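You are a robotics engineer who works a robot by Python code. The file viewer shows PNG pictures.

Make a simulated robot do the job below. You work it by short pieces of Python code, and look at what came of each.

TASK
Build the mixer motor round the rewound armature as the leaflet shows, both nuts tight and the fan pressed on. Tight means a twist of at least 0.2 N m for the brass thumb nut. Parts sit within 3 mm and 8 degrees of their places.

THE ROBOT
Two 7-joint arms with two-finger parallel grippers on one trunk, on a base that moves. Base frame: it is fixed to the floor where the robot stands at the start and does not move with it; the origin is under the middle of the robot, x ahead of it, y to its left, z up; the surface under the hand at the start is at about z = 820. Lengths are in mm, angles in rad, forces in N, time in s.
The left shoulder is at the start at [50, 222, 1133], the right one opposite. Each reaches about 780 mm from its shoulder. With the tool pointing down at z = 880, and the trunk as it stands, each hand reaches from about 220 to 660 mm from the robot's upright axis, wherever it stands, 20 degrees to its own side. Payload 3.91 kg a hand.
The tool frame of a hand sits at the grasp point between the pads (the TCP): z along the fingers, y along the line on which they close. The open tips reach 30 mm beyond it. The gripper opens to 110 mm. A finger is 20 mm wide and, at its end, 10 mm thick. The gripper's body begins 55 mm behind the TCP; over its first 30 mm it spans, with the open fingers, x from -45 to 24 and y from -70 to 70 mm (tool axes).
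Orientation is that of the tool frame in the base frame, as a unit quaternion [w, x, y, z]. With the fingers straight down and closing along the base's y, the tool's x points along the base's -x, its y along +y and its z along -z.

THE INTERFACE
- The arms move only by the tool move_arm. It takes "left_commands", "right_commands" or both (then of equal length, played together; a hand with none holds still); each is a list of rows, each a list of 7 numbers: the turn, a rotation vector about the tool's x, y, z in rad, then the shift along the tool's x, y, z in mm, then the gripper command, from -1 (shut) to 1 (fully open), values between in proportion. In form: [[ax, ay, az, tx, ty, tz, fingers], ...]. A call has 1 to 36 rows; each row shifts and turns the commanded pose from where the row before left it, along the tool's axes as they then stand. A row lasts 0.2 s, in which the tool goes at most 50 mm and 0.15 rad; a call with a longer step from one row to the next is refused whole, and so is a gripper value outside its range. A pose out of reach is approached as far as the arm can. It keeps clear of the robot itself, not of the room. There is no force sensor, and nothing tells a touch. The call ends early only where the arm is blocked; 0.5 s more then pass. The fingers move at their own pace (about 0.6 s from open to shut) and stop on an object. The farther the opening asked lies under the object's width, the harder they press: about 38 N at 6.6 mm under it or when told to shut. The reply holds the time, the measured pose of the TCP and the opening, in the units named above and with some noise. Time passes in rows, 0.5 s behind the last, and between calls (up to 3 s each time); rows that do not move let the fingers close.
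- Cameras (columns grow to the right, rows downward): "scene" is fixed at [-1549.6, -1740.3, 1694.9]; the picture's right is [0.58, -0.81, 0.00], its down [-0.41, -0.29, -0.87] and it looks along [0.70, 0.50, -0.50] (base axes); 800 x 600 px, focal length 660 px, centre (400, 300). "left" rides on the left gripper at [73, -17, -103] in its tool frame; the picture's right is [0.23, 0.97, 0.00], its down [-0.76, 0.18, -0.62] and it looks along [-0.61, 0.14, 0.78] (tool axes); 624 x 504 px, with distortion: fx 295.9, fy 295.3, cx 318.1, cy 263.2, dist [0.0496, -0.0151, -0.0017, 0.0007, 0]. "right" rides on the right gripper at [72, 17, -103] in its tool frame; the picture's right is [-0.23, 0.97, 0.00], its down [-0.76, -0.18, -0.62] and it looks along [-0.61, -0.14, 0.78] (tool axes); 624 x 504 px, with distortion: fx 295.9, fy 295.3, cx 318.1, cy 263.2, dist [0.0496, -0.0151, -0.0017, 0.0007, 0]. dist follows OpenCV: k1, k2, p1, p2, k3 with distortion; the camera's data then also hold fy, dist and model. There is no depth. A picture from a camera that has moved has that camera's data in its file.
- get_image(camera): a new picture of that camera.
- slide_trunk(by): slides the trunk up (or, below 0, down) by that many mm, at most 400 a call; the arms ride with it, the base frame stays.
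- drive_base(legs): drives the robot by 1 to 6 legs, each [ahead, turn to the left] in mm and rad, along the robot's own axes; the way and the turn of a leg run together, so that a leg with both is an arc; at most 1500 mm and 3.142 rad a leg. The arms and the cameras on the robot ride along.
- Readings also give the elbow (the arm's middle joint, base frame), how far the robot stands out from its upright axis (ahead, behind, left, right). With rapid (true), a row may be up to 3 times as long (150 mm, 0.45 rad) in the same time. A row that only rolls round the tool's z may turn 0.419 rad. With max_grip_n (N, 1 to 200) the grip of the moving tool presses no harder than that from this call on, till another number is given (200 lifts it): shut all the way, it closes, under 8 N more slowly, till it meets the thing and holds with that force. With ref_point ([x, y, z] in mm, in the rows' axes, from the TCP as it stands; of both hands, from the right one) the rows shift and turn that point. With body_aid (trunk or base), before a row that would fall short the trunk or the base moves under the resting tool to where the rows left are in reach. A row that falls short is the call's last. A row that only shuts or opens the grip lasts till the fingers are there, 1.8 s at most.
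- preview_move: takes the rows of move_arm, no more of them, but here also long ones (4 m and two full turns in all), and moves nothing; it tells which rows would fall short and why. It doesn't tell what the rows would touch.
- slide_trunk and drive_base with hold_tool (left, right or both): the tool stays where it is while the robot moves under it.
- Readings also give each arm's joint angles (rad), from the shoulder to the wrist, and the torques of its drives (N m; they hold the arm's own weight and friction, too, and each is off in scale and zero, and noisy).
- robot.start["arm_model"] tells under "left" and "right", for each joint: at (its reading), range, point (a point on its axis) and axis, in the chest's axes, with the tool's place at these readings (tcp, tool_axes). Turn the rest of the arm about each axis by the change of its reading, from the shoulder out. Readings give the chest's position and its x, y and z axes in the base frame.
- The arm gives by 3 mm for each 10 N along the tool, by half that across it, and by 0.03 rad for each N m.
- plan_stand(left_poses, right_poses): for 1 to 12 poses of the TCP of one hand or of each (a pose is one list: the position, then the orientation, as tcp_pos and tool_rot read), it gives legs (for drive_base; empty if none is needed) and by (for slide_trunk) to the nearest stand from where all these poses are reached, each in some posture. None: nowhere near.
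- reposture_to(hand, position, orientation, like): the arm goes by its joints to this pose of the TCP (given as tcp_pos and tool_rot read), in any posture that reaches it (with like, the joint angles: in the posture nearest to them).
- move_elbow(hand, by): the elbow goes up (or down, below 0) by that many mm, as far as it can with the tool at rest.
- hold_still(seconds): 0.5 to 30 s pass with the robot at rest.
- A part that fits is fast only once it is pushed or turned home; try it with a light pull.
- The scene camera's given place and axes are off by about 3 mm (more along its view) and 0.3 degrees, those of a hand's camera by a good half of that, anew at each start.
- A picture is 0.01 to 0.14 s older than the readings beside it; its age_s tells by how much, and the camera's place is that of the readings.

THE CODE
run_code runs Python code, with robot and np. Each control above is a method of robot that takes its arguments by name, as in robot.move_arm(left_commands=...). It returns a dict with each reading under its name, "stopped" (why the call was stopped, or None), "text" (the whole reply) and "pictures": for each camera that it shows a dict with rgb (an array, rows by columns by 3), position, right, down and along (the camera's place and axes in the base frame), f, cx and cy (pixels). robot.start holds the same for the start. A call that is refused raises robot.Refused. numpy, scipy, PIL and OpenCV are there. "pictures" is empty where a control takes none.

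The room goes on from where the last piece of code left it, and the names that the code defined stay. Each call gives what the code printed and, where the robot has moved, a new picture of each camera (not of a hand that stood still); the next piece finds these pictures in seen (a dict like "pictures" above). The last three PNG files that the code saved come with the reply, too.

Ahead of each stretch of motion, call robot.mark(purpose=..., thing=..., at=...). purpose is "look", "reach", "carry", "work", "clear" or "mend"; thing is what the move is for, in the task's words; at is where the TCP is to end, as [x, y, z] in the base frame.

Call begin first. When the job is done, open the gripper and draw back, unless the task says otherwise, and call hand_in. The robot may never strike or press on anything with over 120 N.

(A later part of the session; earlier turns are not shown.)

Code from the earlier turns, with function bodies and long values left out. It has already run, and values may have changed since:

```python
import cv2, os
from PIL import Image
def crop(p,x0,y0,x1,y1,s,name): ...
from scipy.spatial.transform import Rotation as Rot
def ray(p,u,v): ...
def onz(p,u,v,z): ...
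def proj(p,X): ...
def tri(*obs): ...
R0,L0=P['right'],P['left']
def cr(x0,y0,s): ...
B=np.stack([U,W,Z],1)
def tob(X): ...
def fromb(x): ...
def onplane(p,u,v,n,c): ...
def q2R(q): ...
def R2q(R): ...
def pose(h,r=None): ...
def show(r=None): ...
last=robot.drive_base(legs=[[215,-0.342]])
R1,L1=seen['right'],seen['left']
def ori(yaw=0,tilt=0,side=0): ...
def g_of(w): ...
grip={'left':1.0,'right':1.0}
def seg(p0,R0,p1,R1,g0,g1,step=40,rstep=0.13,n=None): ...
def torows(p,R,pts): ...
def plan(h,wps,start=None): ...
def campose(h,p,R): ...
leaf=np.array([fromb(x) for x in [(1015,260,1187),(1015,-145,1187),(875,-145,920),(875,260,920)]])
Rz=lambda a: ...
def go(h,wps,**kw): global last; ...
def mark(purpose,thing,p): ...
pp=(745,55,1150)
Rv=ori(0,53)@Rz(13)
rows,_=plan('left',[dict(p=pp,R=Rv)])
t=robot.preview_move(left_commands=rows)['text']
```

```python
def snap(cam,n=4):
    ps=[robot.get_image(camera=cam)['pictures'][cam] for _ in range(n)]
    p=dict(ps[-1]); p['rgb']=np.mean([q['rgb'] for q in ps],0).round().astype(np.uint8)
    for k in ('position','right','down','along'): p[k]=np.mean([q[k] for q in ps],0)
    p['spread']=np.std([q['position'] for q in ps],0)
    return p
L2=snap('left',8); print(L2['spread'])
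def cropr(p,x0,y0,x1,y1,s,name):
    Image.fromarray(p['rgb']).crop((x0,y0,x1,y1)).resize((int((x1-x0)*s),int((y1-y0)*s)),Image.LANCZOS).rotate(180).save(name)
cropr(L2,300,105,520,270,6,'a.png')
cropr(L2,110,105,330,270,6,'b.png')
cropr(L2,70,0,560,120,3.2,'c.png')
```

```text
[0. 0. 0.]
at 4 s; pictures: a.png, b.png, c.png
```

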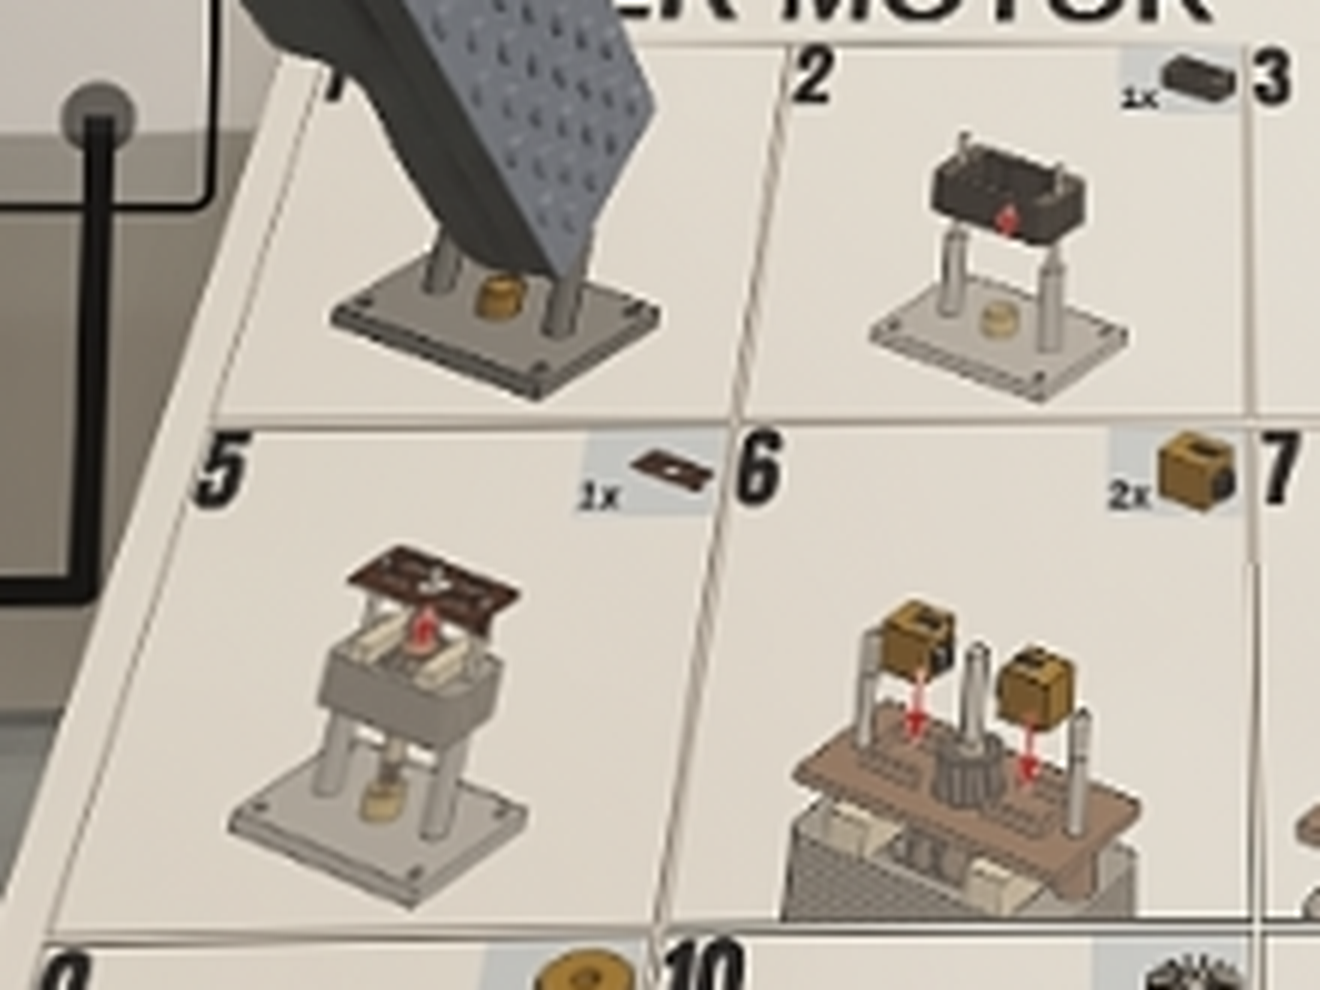

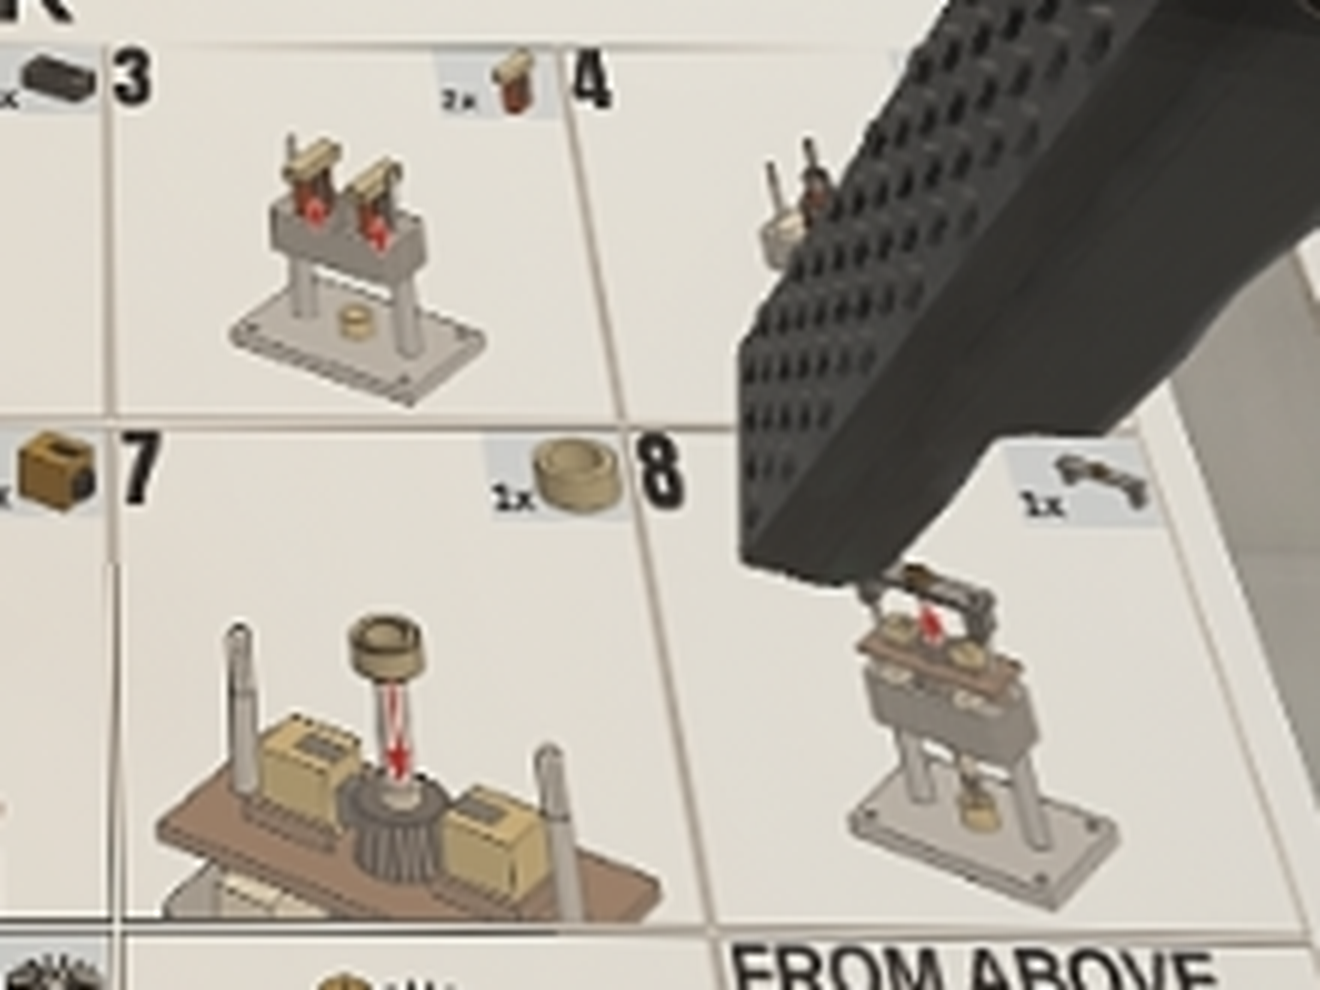

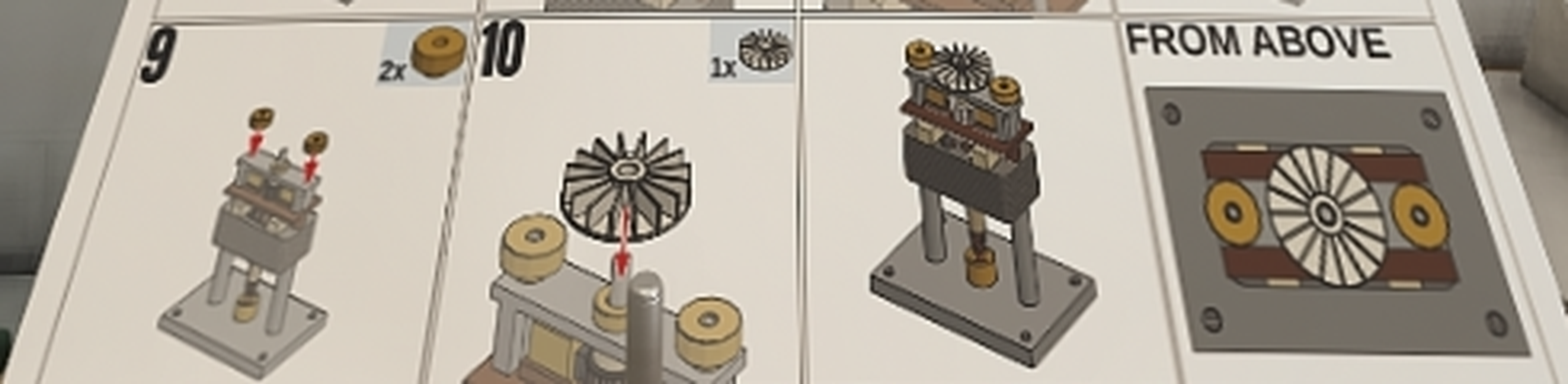

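```python
cropr(L2,232,195,312,268,14,'a.png')
cropr(L2,200,0,310,115,10,'b.png')
crop(L1,320,180,430,290,10,'c.png')
```

```text
at 4 s; pictures: a.png, b.png, c.png
```

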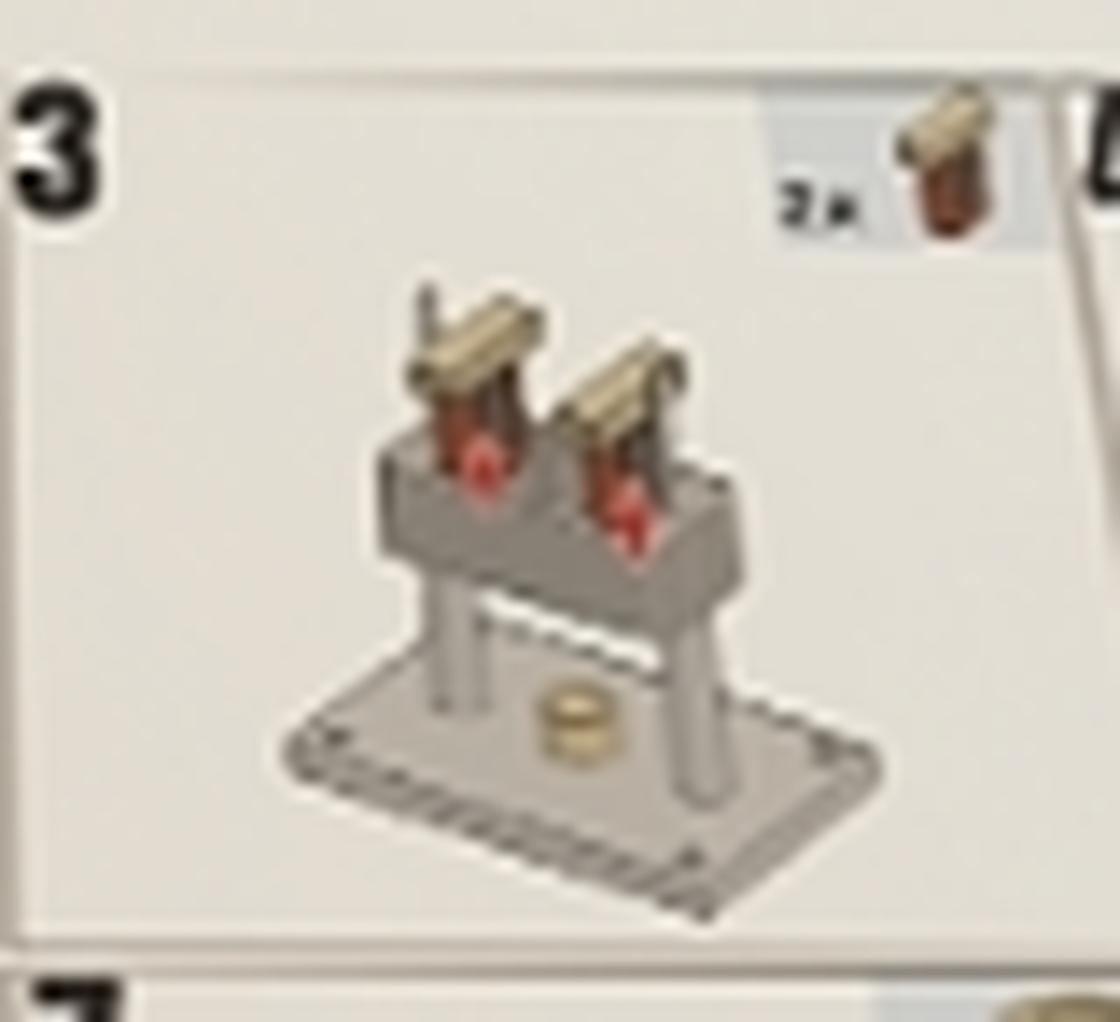

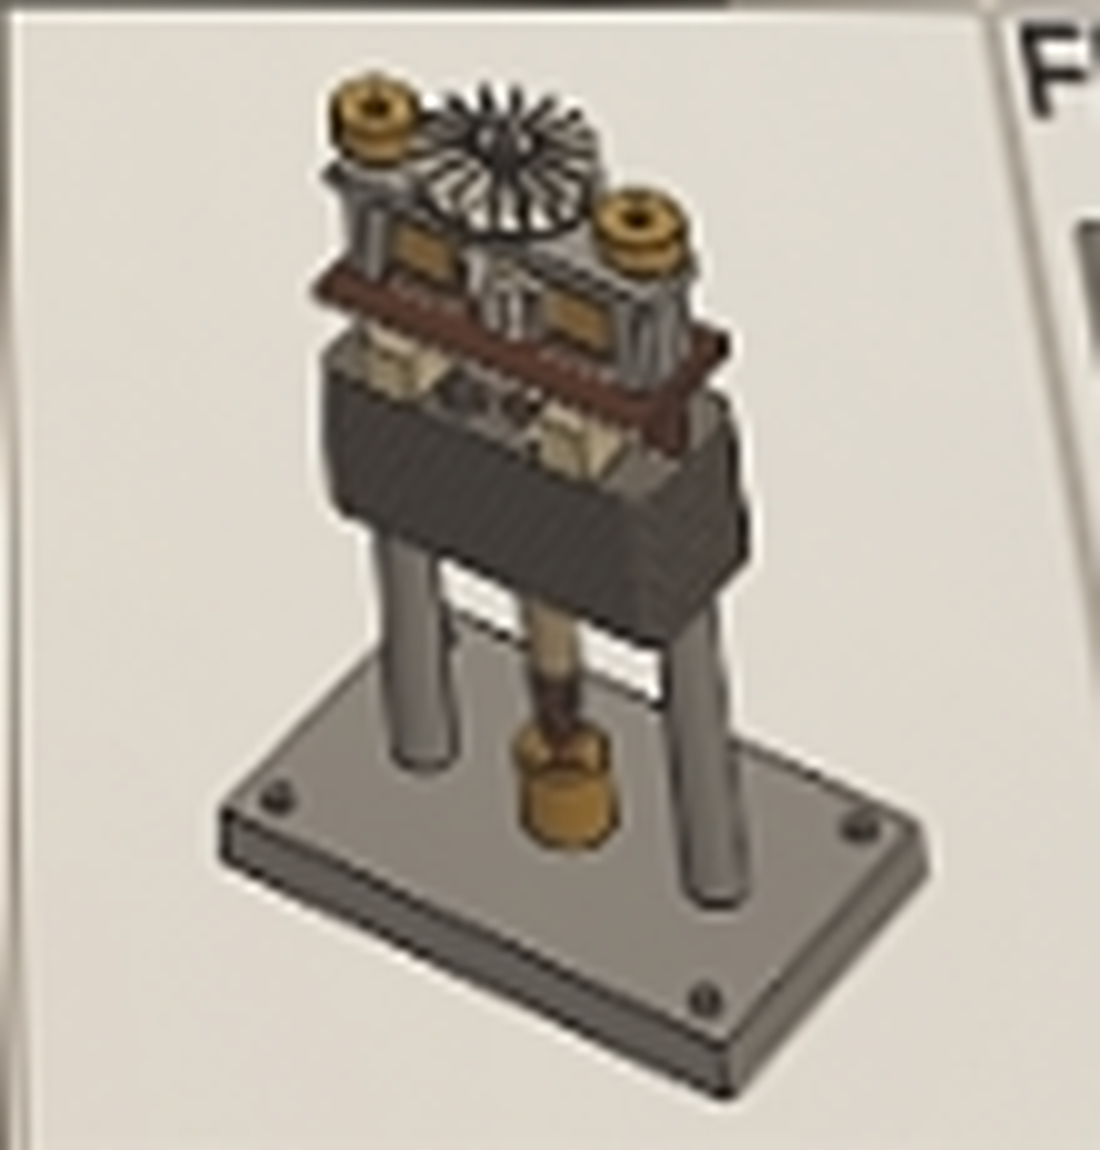

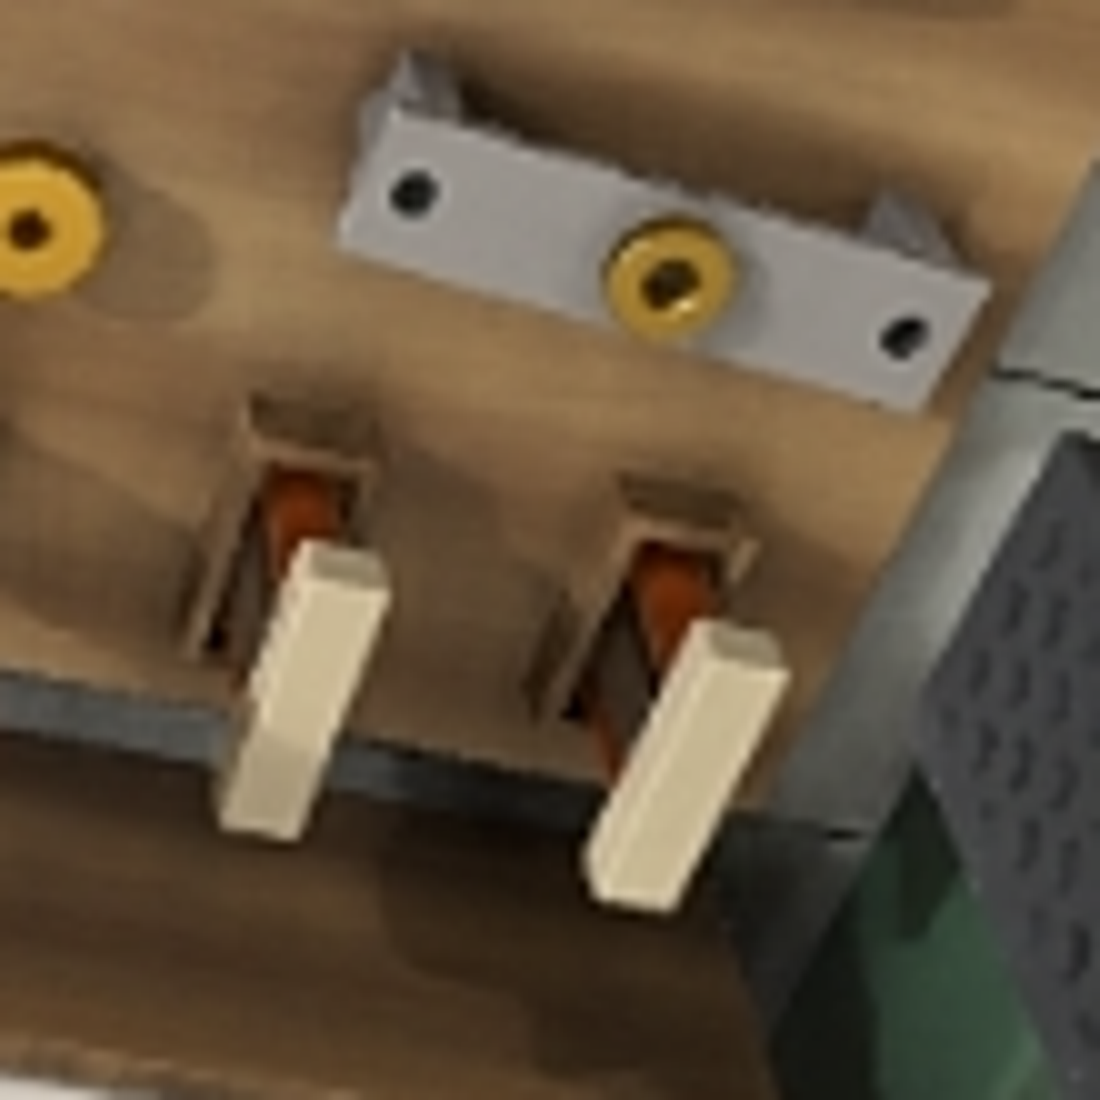

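```python
from PIL import ImageDraw
def rect(p,z,u0,u1,w0,w1,s=4,grid=10,origin=None):
    # top view: up = +u, left = +w
    us=u1-(np.arange(int((u1-u0)*s))+0.5)/s; ws=w1-(np.arange(int((w1-w0)*s))+0.5)/s
    UU,WW=np.meshgrid(us,ws,indexing='ij')
    X=np.stack([UU,WW,np.full_like(UU,z)],-1).reshape(-1,3)@B.T
    q=proj(p,X).reshape(*UU.shape,2).astype(np.float32)
    im=Image.fromarray(cv2.remap(p['rgb'],q[...,0],q[...,1],cv2.INTER_CUBIC))
    if grid:
        d=ImageDraw.Draw(im,'RGBA')
        for u in np.arange(np.ceil(u0/grid)*grid,u1,grid):
            y=(u1-u)*s; d.line([(0,y),(im.width,y)],fill=(0,255,255,50)); d.text((2,y),str(int(u)),fill=(255,0,0,255))
        for w in np.arange(np.ceil(w0/grid)*grid,w1,grid):
            x=(w1-w)*s; d.line([(x,0),(x,im.height)],fill=(0,255,255,50)); d.text((x+1,2),str(int(w)),fill=(255,0,0,255))
    return im
rect(L1,840,600,880,-170,280,3,20).save('a.png')
rect(R1,840,600,880,-170,280,3,20).save('b.png')
crop(R1,390,60,624,290,5,'c.png')
```

```text
at 4 s; pictures: a.png, b.png, c.png
```

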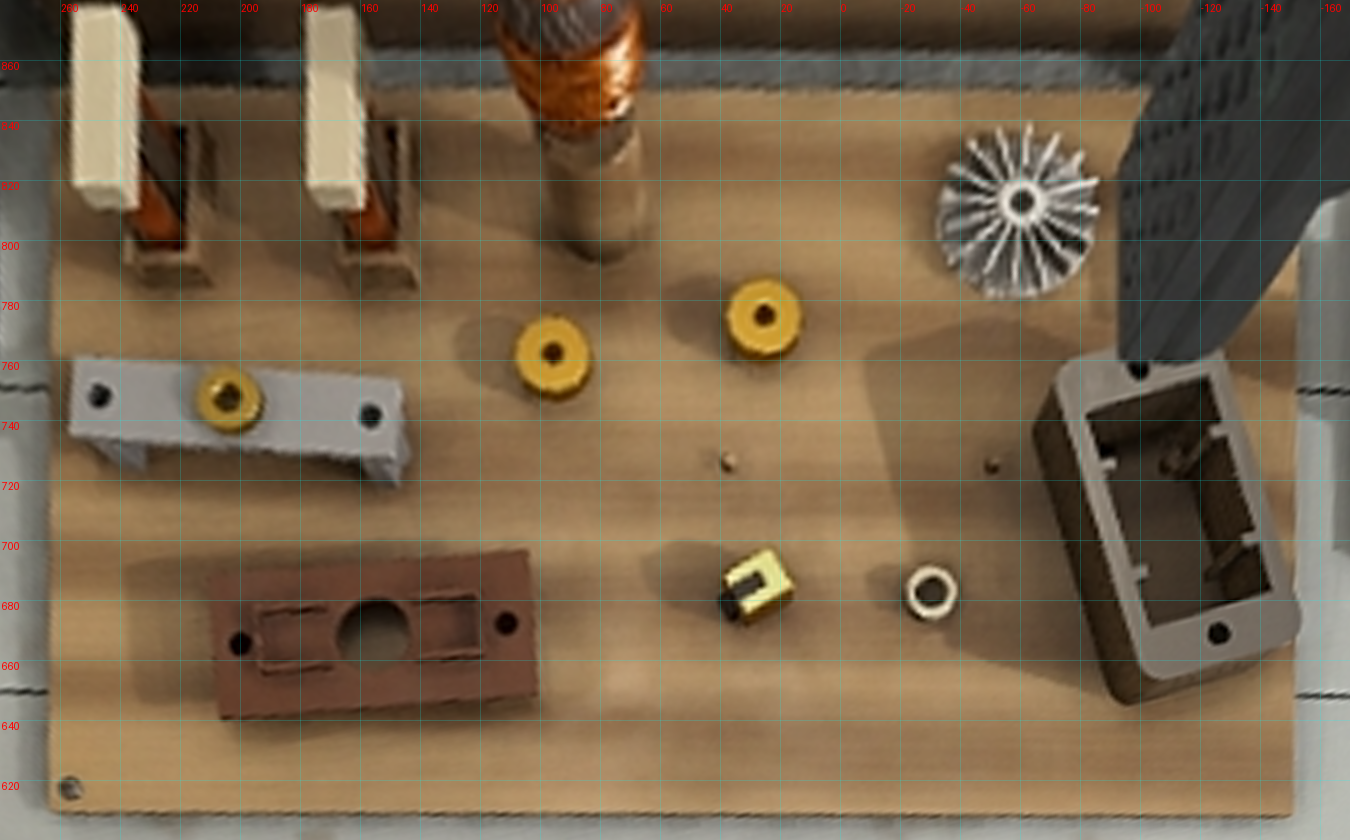

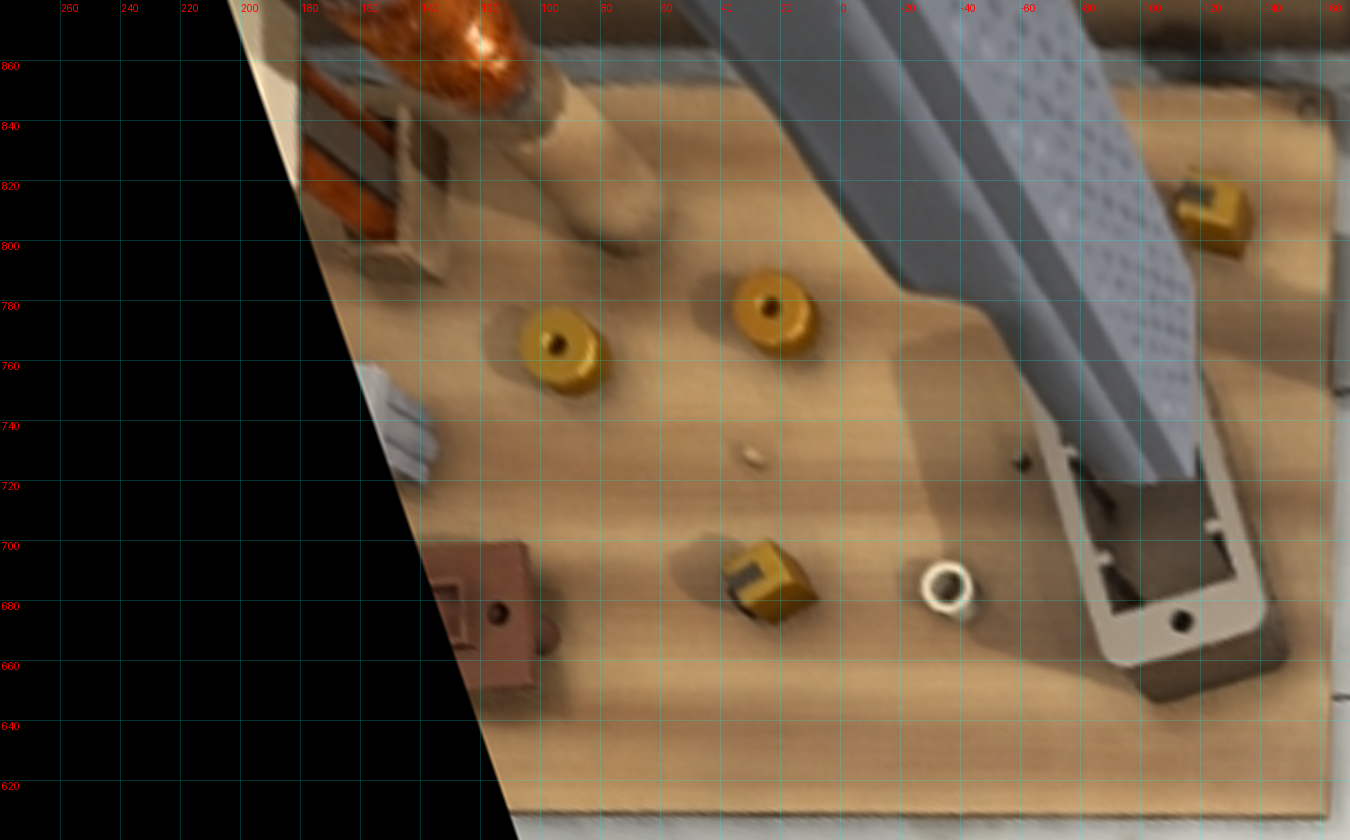

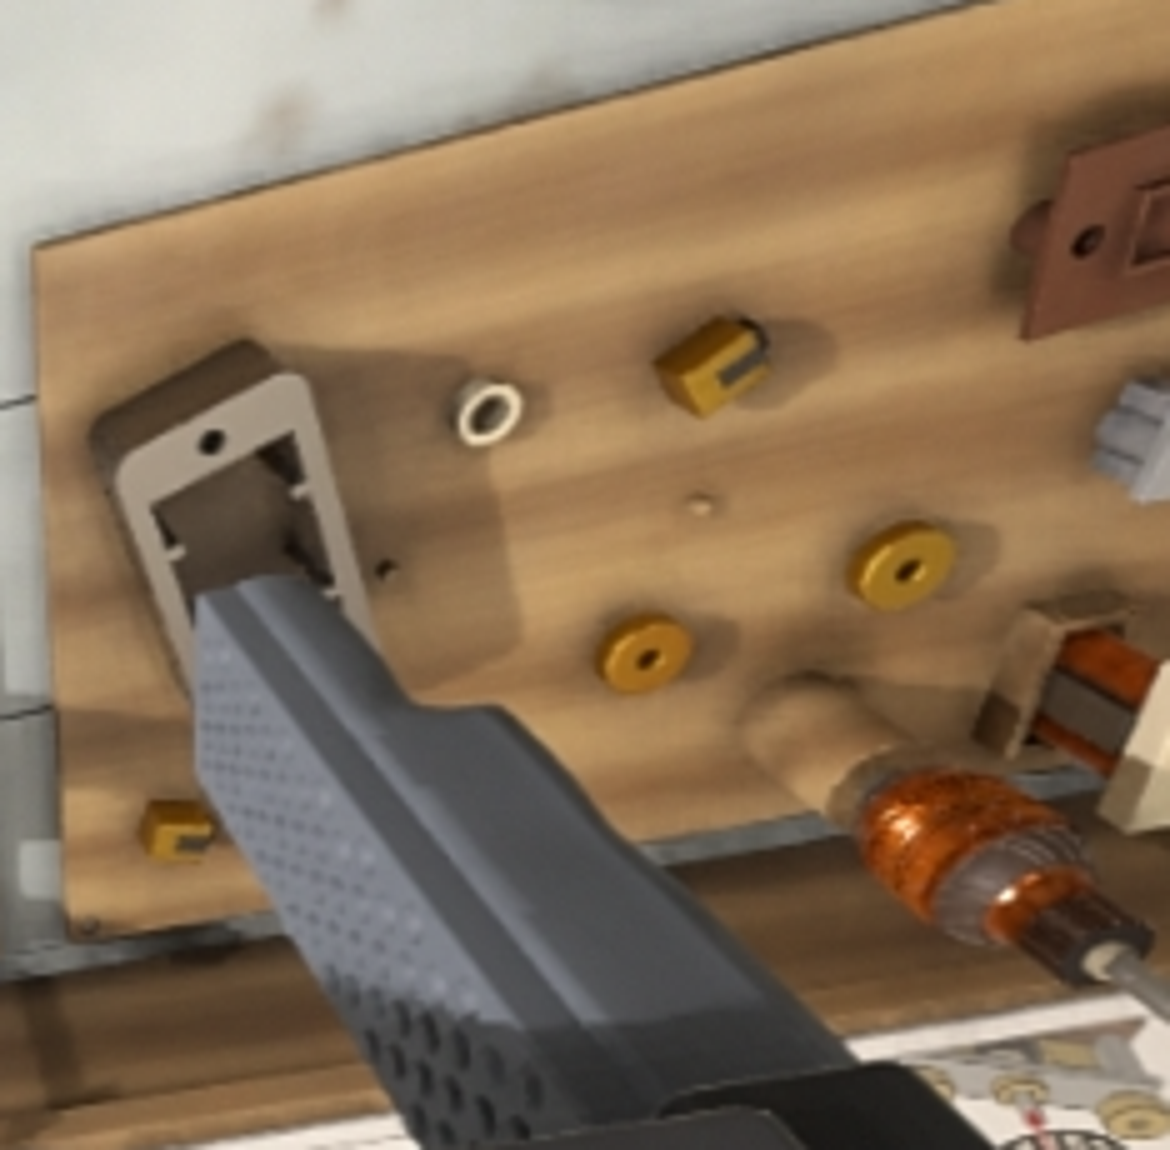

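```python
from scipy.optimize import least_squares
from scipy import ndimage as ndi
PIC={'L0':L0,'R0':R0,'L1':L1,'R1':R1,'L2':L2}
def blob(p,u,v,r=4,sign=-1,it=3,ch=None):
    g=p['rgb'].astype(float).mean(2) if ch is None else p['rgb'][...,ch].astype(float)
    for _ in range(it):
        s=6; xs=np.arange(-r*s,r*s+1)/s; XX,YY=np.meshgrid(xs,xs)
        pa=ndi.map_coordinates(g,[v+YY,u+XX],order=3,mode='nearest')*sign; rr=np.hypot(XX,YY)
        bg=np.percentile(pa[(rr>r*0.8)&(rr<=r)],75); pk=pa[rr<r*0.7].max()
        w=np.clip((pa-(bg+0.35*(pk-bg)))/(0.3*(pk-bg)+1e-6),0,1)*(rr<=r)
        u,v=u+(w*XX).sum()/w.sum(),v+(w*YY).sum()/w.sum()
    return u,v
F={'nutA':(761.5,96,840),'nutB':(774,25,840),'st1':(663.5,-118,861),'st2':(748.5,-93,861),'bp1':(671.5,111,845),'bp2':(664,198,845),'br1':(736.5,154,853),'br2':(742,242,853),'fan':(811,-60,842),'spacer':(684,-32,833),'sc1':(488,-6,830),'sc2':(488,122,830),'sc3':(554,-6,830),'sc4':(554,122,830),'bs1':(619,263,827)}
def sheet(obs,name,r=10,s=7):
    tiles=[]
    for k,n,u,v in obs:
        M=np.array([[1/s,0,u-r],[0,1/s,v-r]])
        t=Image.fromarray(cv2.warpAffine(PIC[k]['rgb'],M,(2*r*s,2*r*s),flags=cv2.INTER_CUBIC|cv2.WARP_INVERSE_MAP)); d=ImageDraw.Draw(t)
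        c=r*s; d.line([(c-6,c),(c+6,c)],fill='cyan');d.line([(c,c-6),(c,c+6)],fill='cyan'); d.text((2,2),k+' '+n,fill='lime'); tiles.append(t)
    nc=max(1,1260//(2*r*s)); im=Image.new('RGB',(nc*2*r*s,((len(tiles)-1)//nc+1)*2*r*s))
    for i,t in enumerate(tiles): im.paste(t,((i%nc)*2*r*s,(i//nc)*2*r*s))
    im.save(name)
cand=[]
for k in ('L0','R0','L1','R1'):
    for n,x in F.items():
        u,v=proj(PIC[k],fromb(x))[0]
        if 5<u<619 and 5<v<310: cand.append((k,n,*blob(PIC[k],u,v,r=5 if n=='spacer' else 3.5)))
sheet(cand,'a.png')
for h,r in (('left',robot.start),('right',robot.start),('left',last)):
    p,R=pose(h,r); c=r['pictures'][h]; print(h,R.T@(c['position']-p),(R.T@np.stack([c['right'],c['down'],c['along']],1)).round(4).tolist())
```

```text
left [  71.74  -16.56 -102.96] [[0.2259, -0.7604, -0.6089], [0.9742, 0.1768, 0.1406], [0.0008, -0.6249, 0.7807]]
right [  71.77   18.34 -102.96] [[-0.227, -0.7606, -0.6082], [0.9739, -0.1781, -0.1409], [-0.0012, -0.6242, 0.7812]]
Traceback (most recent call last):
  File "code12", line 30, in <module>
    p,R=pose(h,r); c=r['pictures'][h]; print(h,R.T@(c['position']-p),(R.T@np.stack([c['right'],c['down'],c['along']],1)).round(4).tolist())
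                     ~~~~~~~~~~~~~^^^
KeyError: 'left'
at 4 s; pictures: a.png
```

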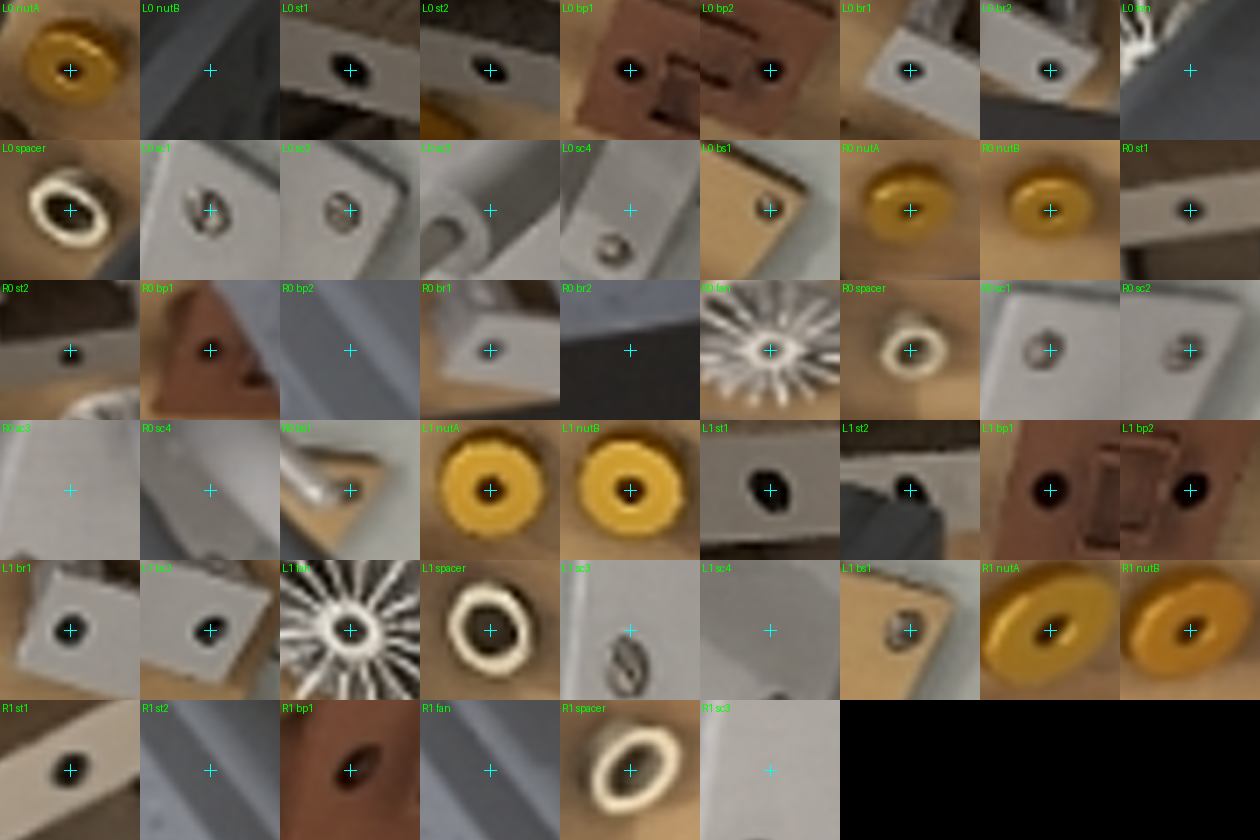

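```python
for i in range(4):
    r=robot.get_image(camera='left'); print(r['text'][:400].replace('\n',' | ')); print(r['pictures']['left']['position'],r['pictures']['left']['along'].round(4).tolist())
print(r.keys())
print(last['text'])
print(open('now.json').read()[:1500]); print(os.listdir('pics'))
```

```text
taken
[ 601.6 -154.8 1149.9] [0.942, -0.3347, 0.0266]
taken
[ 601.6 -154.8 1149.9] [0.942, -0.3347, 0.0266]
taken
[ 601.6 -154.8 1149.9] [0.942, -0.3347, 0.0266]
taken
[ 601.6 -154.8 1149.9] [0.942, -0.3347, 0.0266]
dict_keys(['stopped', 'text', 'taken', 'pictures'])
clock: 4.1
left_tcp_pos: [720.8, -197.8, 1147.7]
left_tool_rot: [0.445, 0.251, 0.859, -0.028]
left_width: 110.1
left_joint angles: [2.042, 0.326, -1.691, 1.726, 1.098, -1.386, 1.246]
left_joint torques: [11.97, 0.88, 6.03, -3.66, -0.82, -0.02, 0.14]
left_elbow: [597.5, 144.9, 1259.5]
right_tcp_pos: [444.6, -438.3, 1193.9]
right_tool_rot: [0.001, 0.169, 0.986, 0.001]
right_width: 109.9
right_joint angles: [-0.307, 2.22, 0.789, 1.761, -0.873, 1.784, -2.519]
right_joint torques: [6.98, 6.95, 3.29, -3.42, -0.07, 0.06, -0.01]
right_elbow: [177.5, -502.7, 1311.7]
left joints allow a turn about the tool's z of: [4.363, -2.793]
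trunk travel left (down, up): [-375.0, 107.0]
robot x, y, heading: [208.0, -33.1, -0.339]
stands out: [574.0, 293.0, 354.0, 525.0]
chest position: [209.7, -36.5, 1133.1]
chest axes: [[0.942, -0.3355, 0.0], [0.3355, 0.942, 0.0], [0.0, 0.0, 1.0]]
{"scene": "pics/008_scene", "right": "pics/008_right", "left": "pics/008_left"}
['001_scene.png', '014_left.png', '001_right.png', '005_right.png', '000_scene.png', '000_left.json', '016_left.json', '003_right.png', '001_right.json', '000_left.png', '003_left.json', '008_left.png', '010_left.json', '005_right.json', '017_left.json', '000_scene.json', '015_left.png', '020_left.png', '013_left.json', '011_left.png', '005_scene.png', '018_left.png', '013_left.png', '008_left.json', '005_scene.json', '012_left.png', '003_scene.json', '003_scene.png', '000_right.png', '011_left.json', '020_left.json', '017_left.png', '001_left.png', '009_left.json', '010_left.png', '001_left.json', '018_left.json', '015_left.json', '014_left.json', '008_scene.png', '019_left.json', '019_left.png', '009_left.png', '005_left.json', '012_left.json', '005_left.png', '008_scene.json', '003_right.json', '016_left.png', '008_right.json', '003_left.png', '001_scene.json', '000_right.json', '008_right.png']
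at 4 s; pictures: none, as the robot has not moved
```

```python
for k in PIC: print(k,PIC[k]['position'],PIC[k]['along'].round(4).tolist())
import json; print(open('pics/008_right.json').read())
good={'L0':['nutA','st1','st2','bp1','bp2','br1','br2','spacer'],'R0':['nutA','nutB','st1','bp1','br1','fan','spacer'],'L1':['nutA','nutB','st1','bp1','bp2','br1','br2','fan','spacer'],'R1':['nutA','nutB','st1','spacer']}
OBS=[c for c in cand if c[1] in good[c[0]]]
CAL={'L':np.zeros(6),'R':np.zeros(6)}
def corr(p,c):
    M=np.stack([p['right'],p['down'],p['along']],1); u_,_,vt=np.linalg.svd(M); M=u_@vt
    q=dict(p); q['position']=p['position']+M@c[:3]; M=M@Rot.from_rotvec(c[3:]*1e-3).as_matrix()
    q['right'],q['down'],q['along']=M.T; return q
def C(k): return corr(PIC[k],CAL[k[0]])
def BA(sp=0.25,sr=0.7,sig=0.3,verbose=True):
    names=sorted({o[1] for o in OBS}); pics=sorted({o[0] for o in OBS})
    x0=np.concatenate([CAL['L'],CAL['R'],np.zeros(6*len(pics))]+[F[n] for n in names]); off=12+6*len(pics)
    by={k:[o for o in OBS if o[0]==k] for k in pics}
    def res(x):
        out=[]
        for i,k in enumerate(pics):
            c=(x[:6] if k[0]=='L' else x[6:12])+x[12+6*i:18+6*i]; p=corr(PIC[k],c)
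            X=np.array([x[off+3*names.index(o[1]):off+3*names.index(o[1])+3] for o in by[k]])@B.T
            out.append(((proj(p,X)-np.array([o[2:4] for o in by[k]]))/sig).ravel())
        out.append(x[:12]/np.tile([1.7,1.7,2.2,3,3,3],2)); out.append(x[12:off]/np.tile([sp]*3+[sr]*3,len(pics)))
        out.append((x[off:]-x0[off:])/200)
        return np.concatenate(out)
    s=least_squares(res,x0,loss='soft_l1',f_scale=2); x=s.x
    cov=np.linalg.inv(s.jac.T@s.jac); sd=np.sqrt(np.diag(cov))
    CAL['L'],CAL['R']=x[:6],x[6:12]
    for i,n in enumerate(names):
        F[n]=x[off+3*i:off+3*i+3]
        if verbose: print(n,F[n],'sd',sd[off+3*i:off+3*i+3])
    print('calL',x[:6],sd[:6]);print('calR',x[6:12],sd[6:12])
    r=res(x); j=0
    for i,k in enumerate(pics):
        rr=r[j:j+2*len(by[k])].reshape(-1,2)*sig; j+=2*len(by[k])
        print(k,'d',x[12+6*i:18+6*i],'rms',np.sqrt((rr**2).mean()).round(2),[(o[1],e.round(1).tolist()) for o,e in zip(by[k],rr) if np.abs(e).max()>0.6])
BA()
crop(L0,110,80,290,240,7,'a.png'); crop(L1,260,0,420,85,8,'b.png'); crop(R0,385,130,545,245,8,'c.png')
```

```text
L0 [ 331.1    0.6 1293.2] [0.6071, 0.1418, -0.7819]
R0 [ 284.6 -281.2 1297.9] [0.6069, -0.1397, -0.7824]
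L1 [ 520.3 -146.8 1293.1] [0.6189, -0.0694, -0.7823]
R1 [ 382.4 -398.4 1298.6] [0.5232, -0.3356, -0.7833]
L2 [ 601.6 -154.8 1149.9] [0.942, -0.3347, 0.0266]
{"position": [382.7, -398.4, 1298.7], "right": [0.5407, 0.8412, 0.0004], "down": [0.6587, -0.4237, 0.6217], "along": [0.5232, -0.3359, -0.7832], "f": 295.9, "cx": 318.1, "cy": 263.2, "fy": 295.3, "dist": [0.0496, -0.0151, -0.0017, 0.0007, 0], "model": "radial", "age_s": 0.031}
bp1 [670.86 111.2  844.65] sd [2.03 2.05 2.53]
bp2 [664.06 198.76 845.25] sd [2.13 2.33 2.68]
br1 [735.46 153.56 853.1 ] sd [2.31 2.23 2.61]
br2 [742.08 241.23 853.22] sd [2.49 2.56 2.82]
fan [815.4  -61.36 835.22] sd [2.69 1.75 3.08]
nutA [763.24  96.58 838.  ] sd [2.31 2.09 2.53]
nutB [776.37  25.68 837.01] sd [2.35 1.93 2.67]
spacer [685.34 -31.31 830.7 ] sd [1.96 1.69 2.53]
st1 [ 662.65 -118.49  859.85] sd [1.83 1.45 2.51]
st2 [747.52 -93.07 860.05] sd [134.58  63.28 133.76]
calL [ 0.25  0.14 -0.12  0.23  0.34  1.83] [1.47 1.45 1.71 2.48 2.36 1.99]
calR [ 0.24 -1.15 -1.19  2.49 -0.17  0.92] [1.33 1.46 1.63 2.38 2.33 2.12]
L0 d [ 0.01 -0.06 -0.    0.26  0.04  0.1 ] rms 0.04 []
L1 d [-0.    0.07 -0.   -0.25 -0.02 -0.  ] rms 0.04 []
R0 d [-0.06 -0.01  0.01  0.01 -0.34  0.14] rms 0.1 []
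R1 d [ 0.07 -0.02 -0.02  0.12  0.33 -0.09] rms 0.1 []
at 4 s; pictures: a.png, b.png, c.png
```

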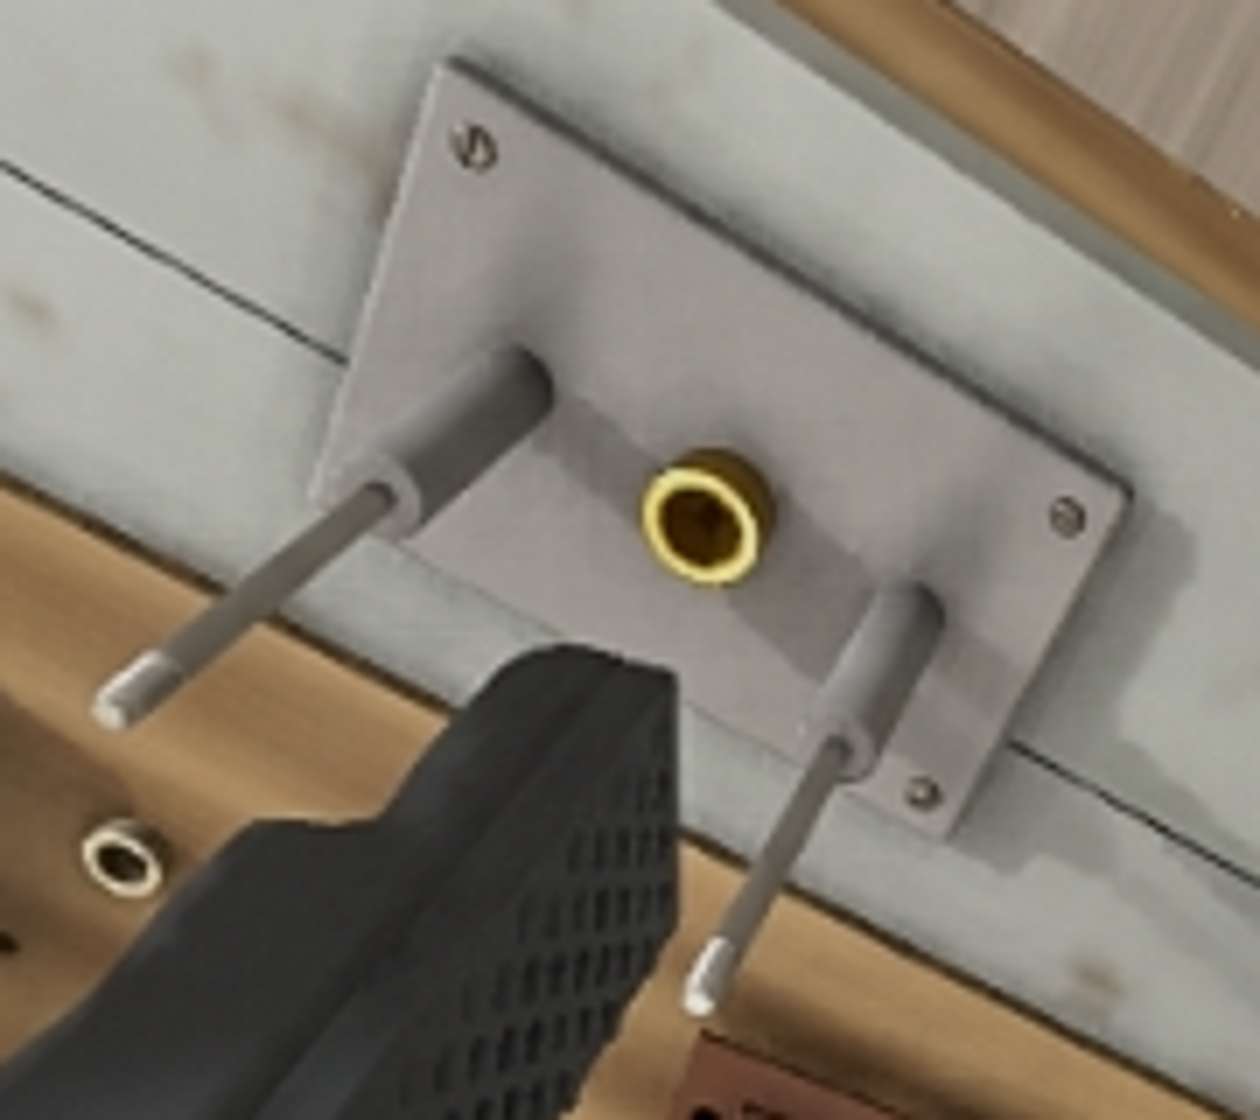

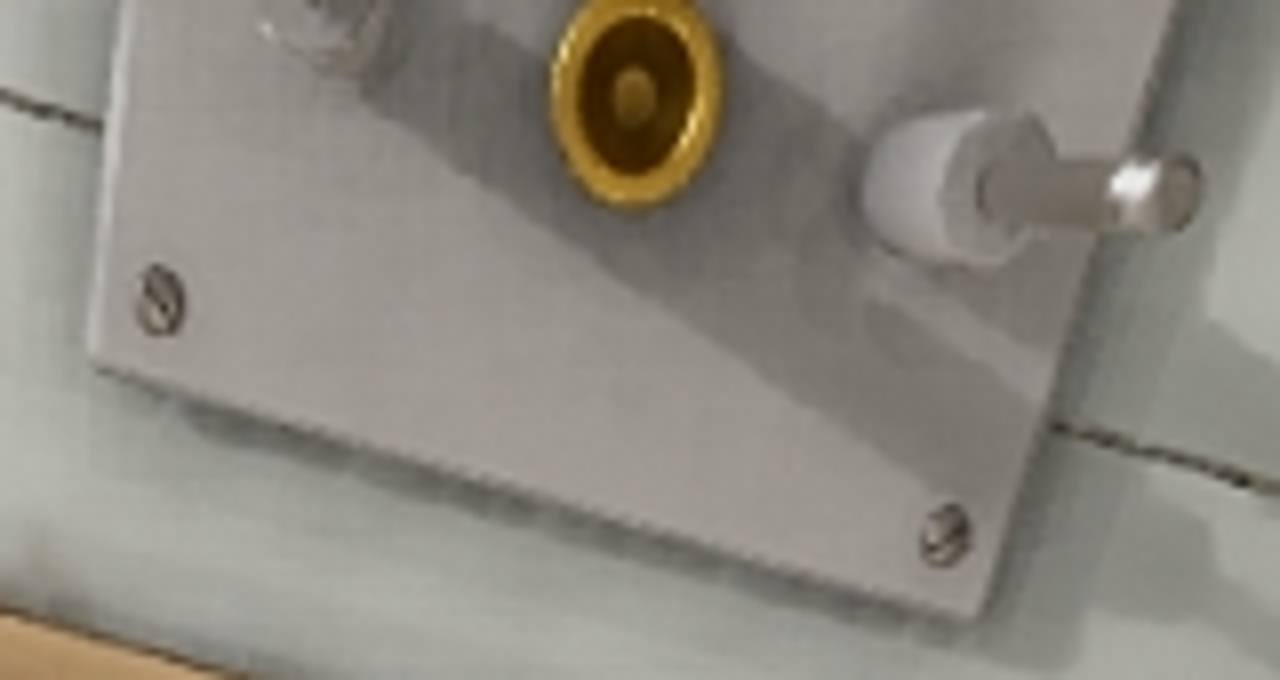

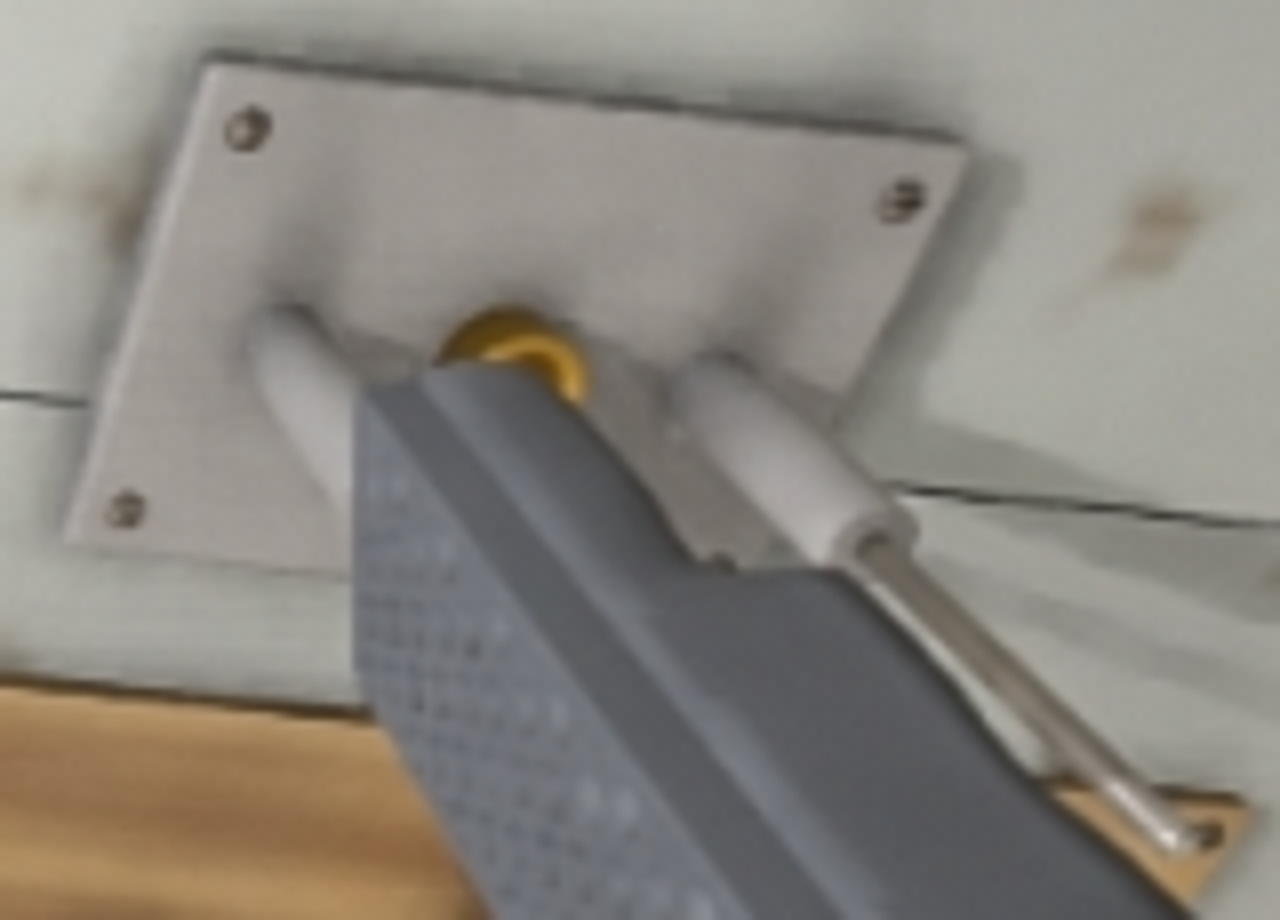

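```python
def add(k,c,d):
    for n,xy in d.items():
        OBS[:]=[o for o in OBS if not(o[0]==k and o[1]==n)]
        OBS.append((k,n,*c(*xy)))
        if n not in F: F[n]=np.array([520,60,900.])
add('L0',cr(110,80,7),dict(sc1=(473,147),sc2=(1066,516),sc4=(923,793),bush=(700,526),shR=(381,496),shL=(843,747),tipR=(113,708),tipL=(700,998)))
add('L1',cr(260,0,8),dict(sc3=(161,301),sc4=(945,536),bush=(636,96),shL=(1003,188),tipL=(1171,192)))
add('R0',cr(385,130,8),dict(sc1=(247,129),sc2=(902,201),sc3=(125,511),shL=(875,546),tipL=(1173,838)))
BA()
for n in ('shR','tipR'):
    o=[o for o in OBS if o[1]==n][0]; print(n,tob(onz(C('L0'),o[2],o[3],F[n[:-1]+'L'][2])))
```

```text
bp1 [670.74 111.07 844.63] sd [2.02 2.04 2.49]
bp2 [663.91 198.65 845.34] sd [2.12 2.32 2.67]
br1 [735.38 153.44 853.05] sd [2.3  2.22 2.57]
br2 [741.97 241.11 853.26] sd [2.49 2.55 2.81]
bush [525.69  57.89 843.96] sd [1.6  1.8  2.45]
fan [815.03 -61.5  835.54] sd [2.65 1.73 3.02]
nutA [763.08  96.41 838.  ] sd [2.29 2.08 2.49]
nutB [776.16  25.52 837.09] sd [2.33 1.91 2.63]
sc1 [486.33  -5.67 828.66] sd [1.52 1.65 2.6 ]
sc2 [486.41 122.15 830.24] sd [1.63 2.01 2.51]
sc3 [564.27  -6.   828.53] sd [1.64 1.68 2.62]
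sc4 [564.94 121.89 828.43] sd [1.77 2.02 2.56]
shL [525.42 103.01 900.87] sd [1.58 1.85 2.14]
shR [519.94  16.84 910.6 ] sd [ 93.5   42.61 171.78]
spacer [685.13 -31.47 830.82] sd [1.94 1.67 2.49]
st1 [ 662.39 -118.62  860.07] sd [1.8  1.43 2.46]
st2 [747.38 -93.33 860.03] sd [134.51  63.32 133.8 ]
tipL [525.71 102.18 997.68] sd [1.51 1.73 1.86]
tipR [559.95  -1.97 949.28] sd [114.24  52.32 158.32]
calL [ 0.24  0.24 -0.38  0.58  0.2   2.12] [1.43 1.38 1.64 2.32 2.27 1.92]
calR [ 0.32 -1.4  -1.03  2.2  -0.31  0.68] [1.25 1.32 1.5  2.07 2.22 2.05]
L0 d [ 0.02 -0.07 -0.01  0.24  0.13  0.08] rms 0.07 []
L1 d [-0.01  0.08  0.01 -0.21 -0.12  0.03] rms 0.05 []
R0 d [-0.07 -0.    0.02 -0.05 -0.41  0.1 ] rms 0.11 []
R1 d [ 0.08 -0.03 -0.04  0.16  0.39 -0.06] rms 0.08 []
shR [525.46  14.42 900.87]
tipR [525.24  14.01 997.68]
at 4 s; pictures: none, as the robot has not moved
```

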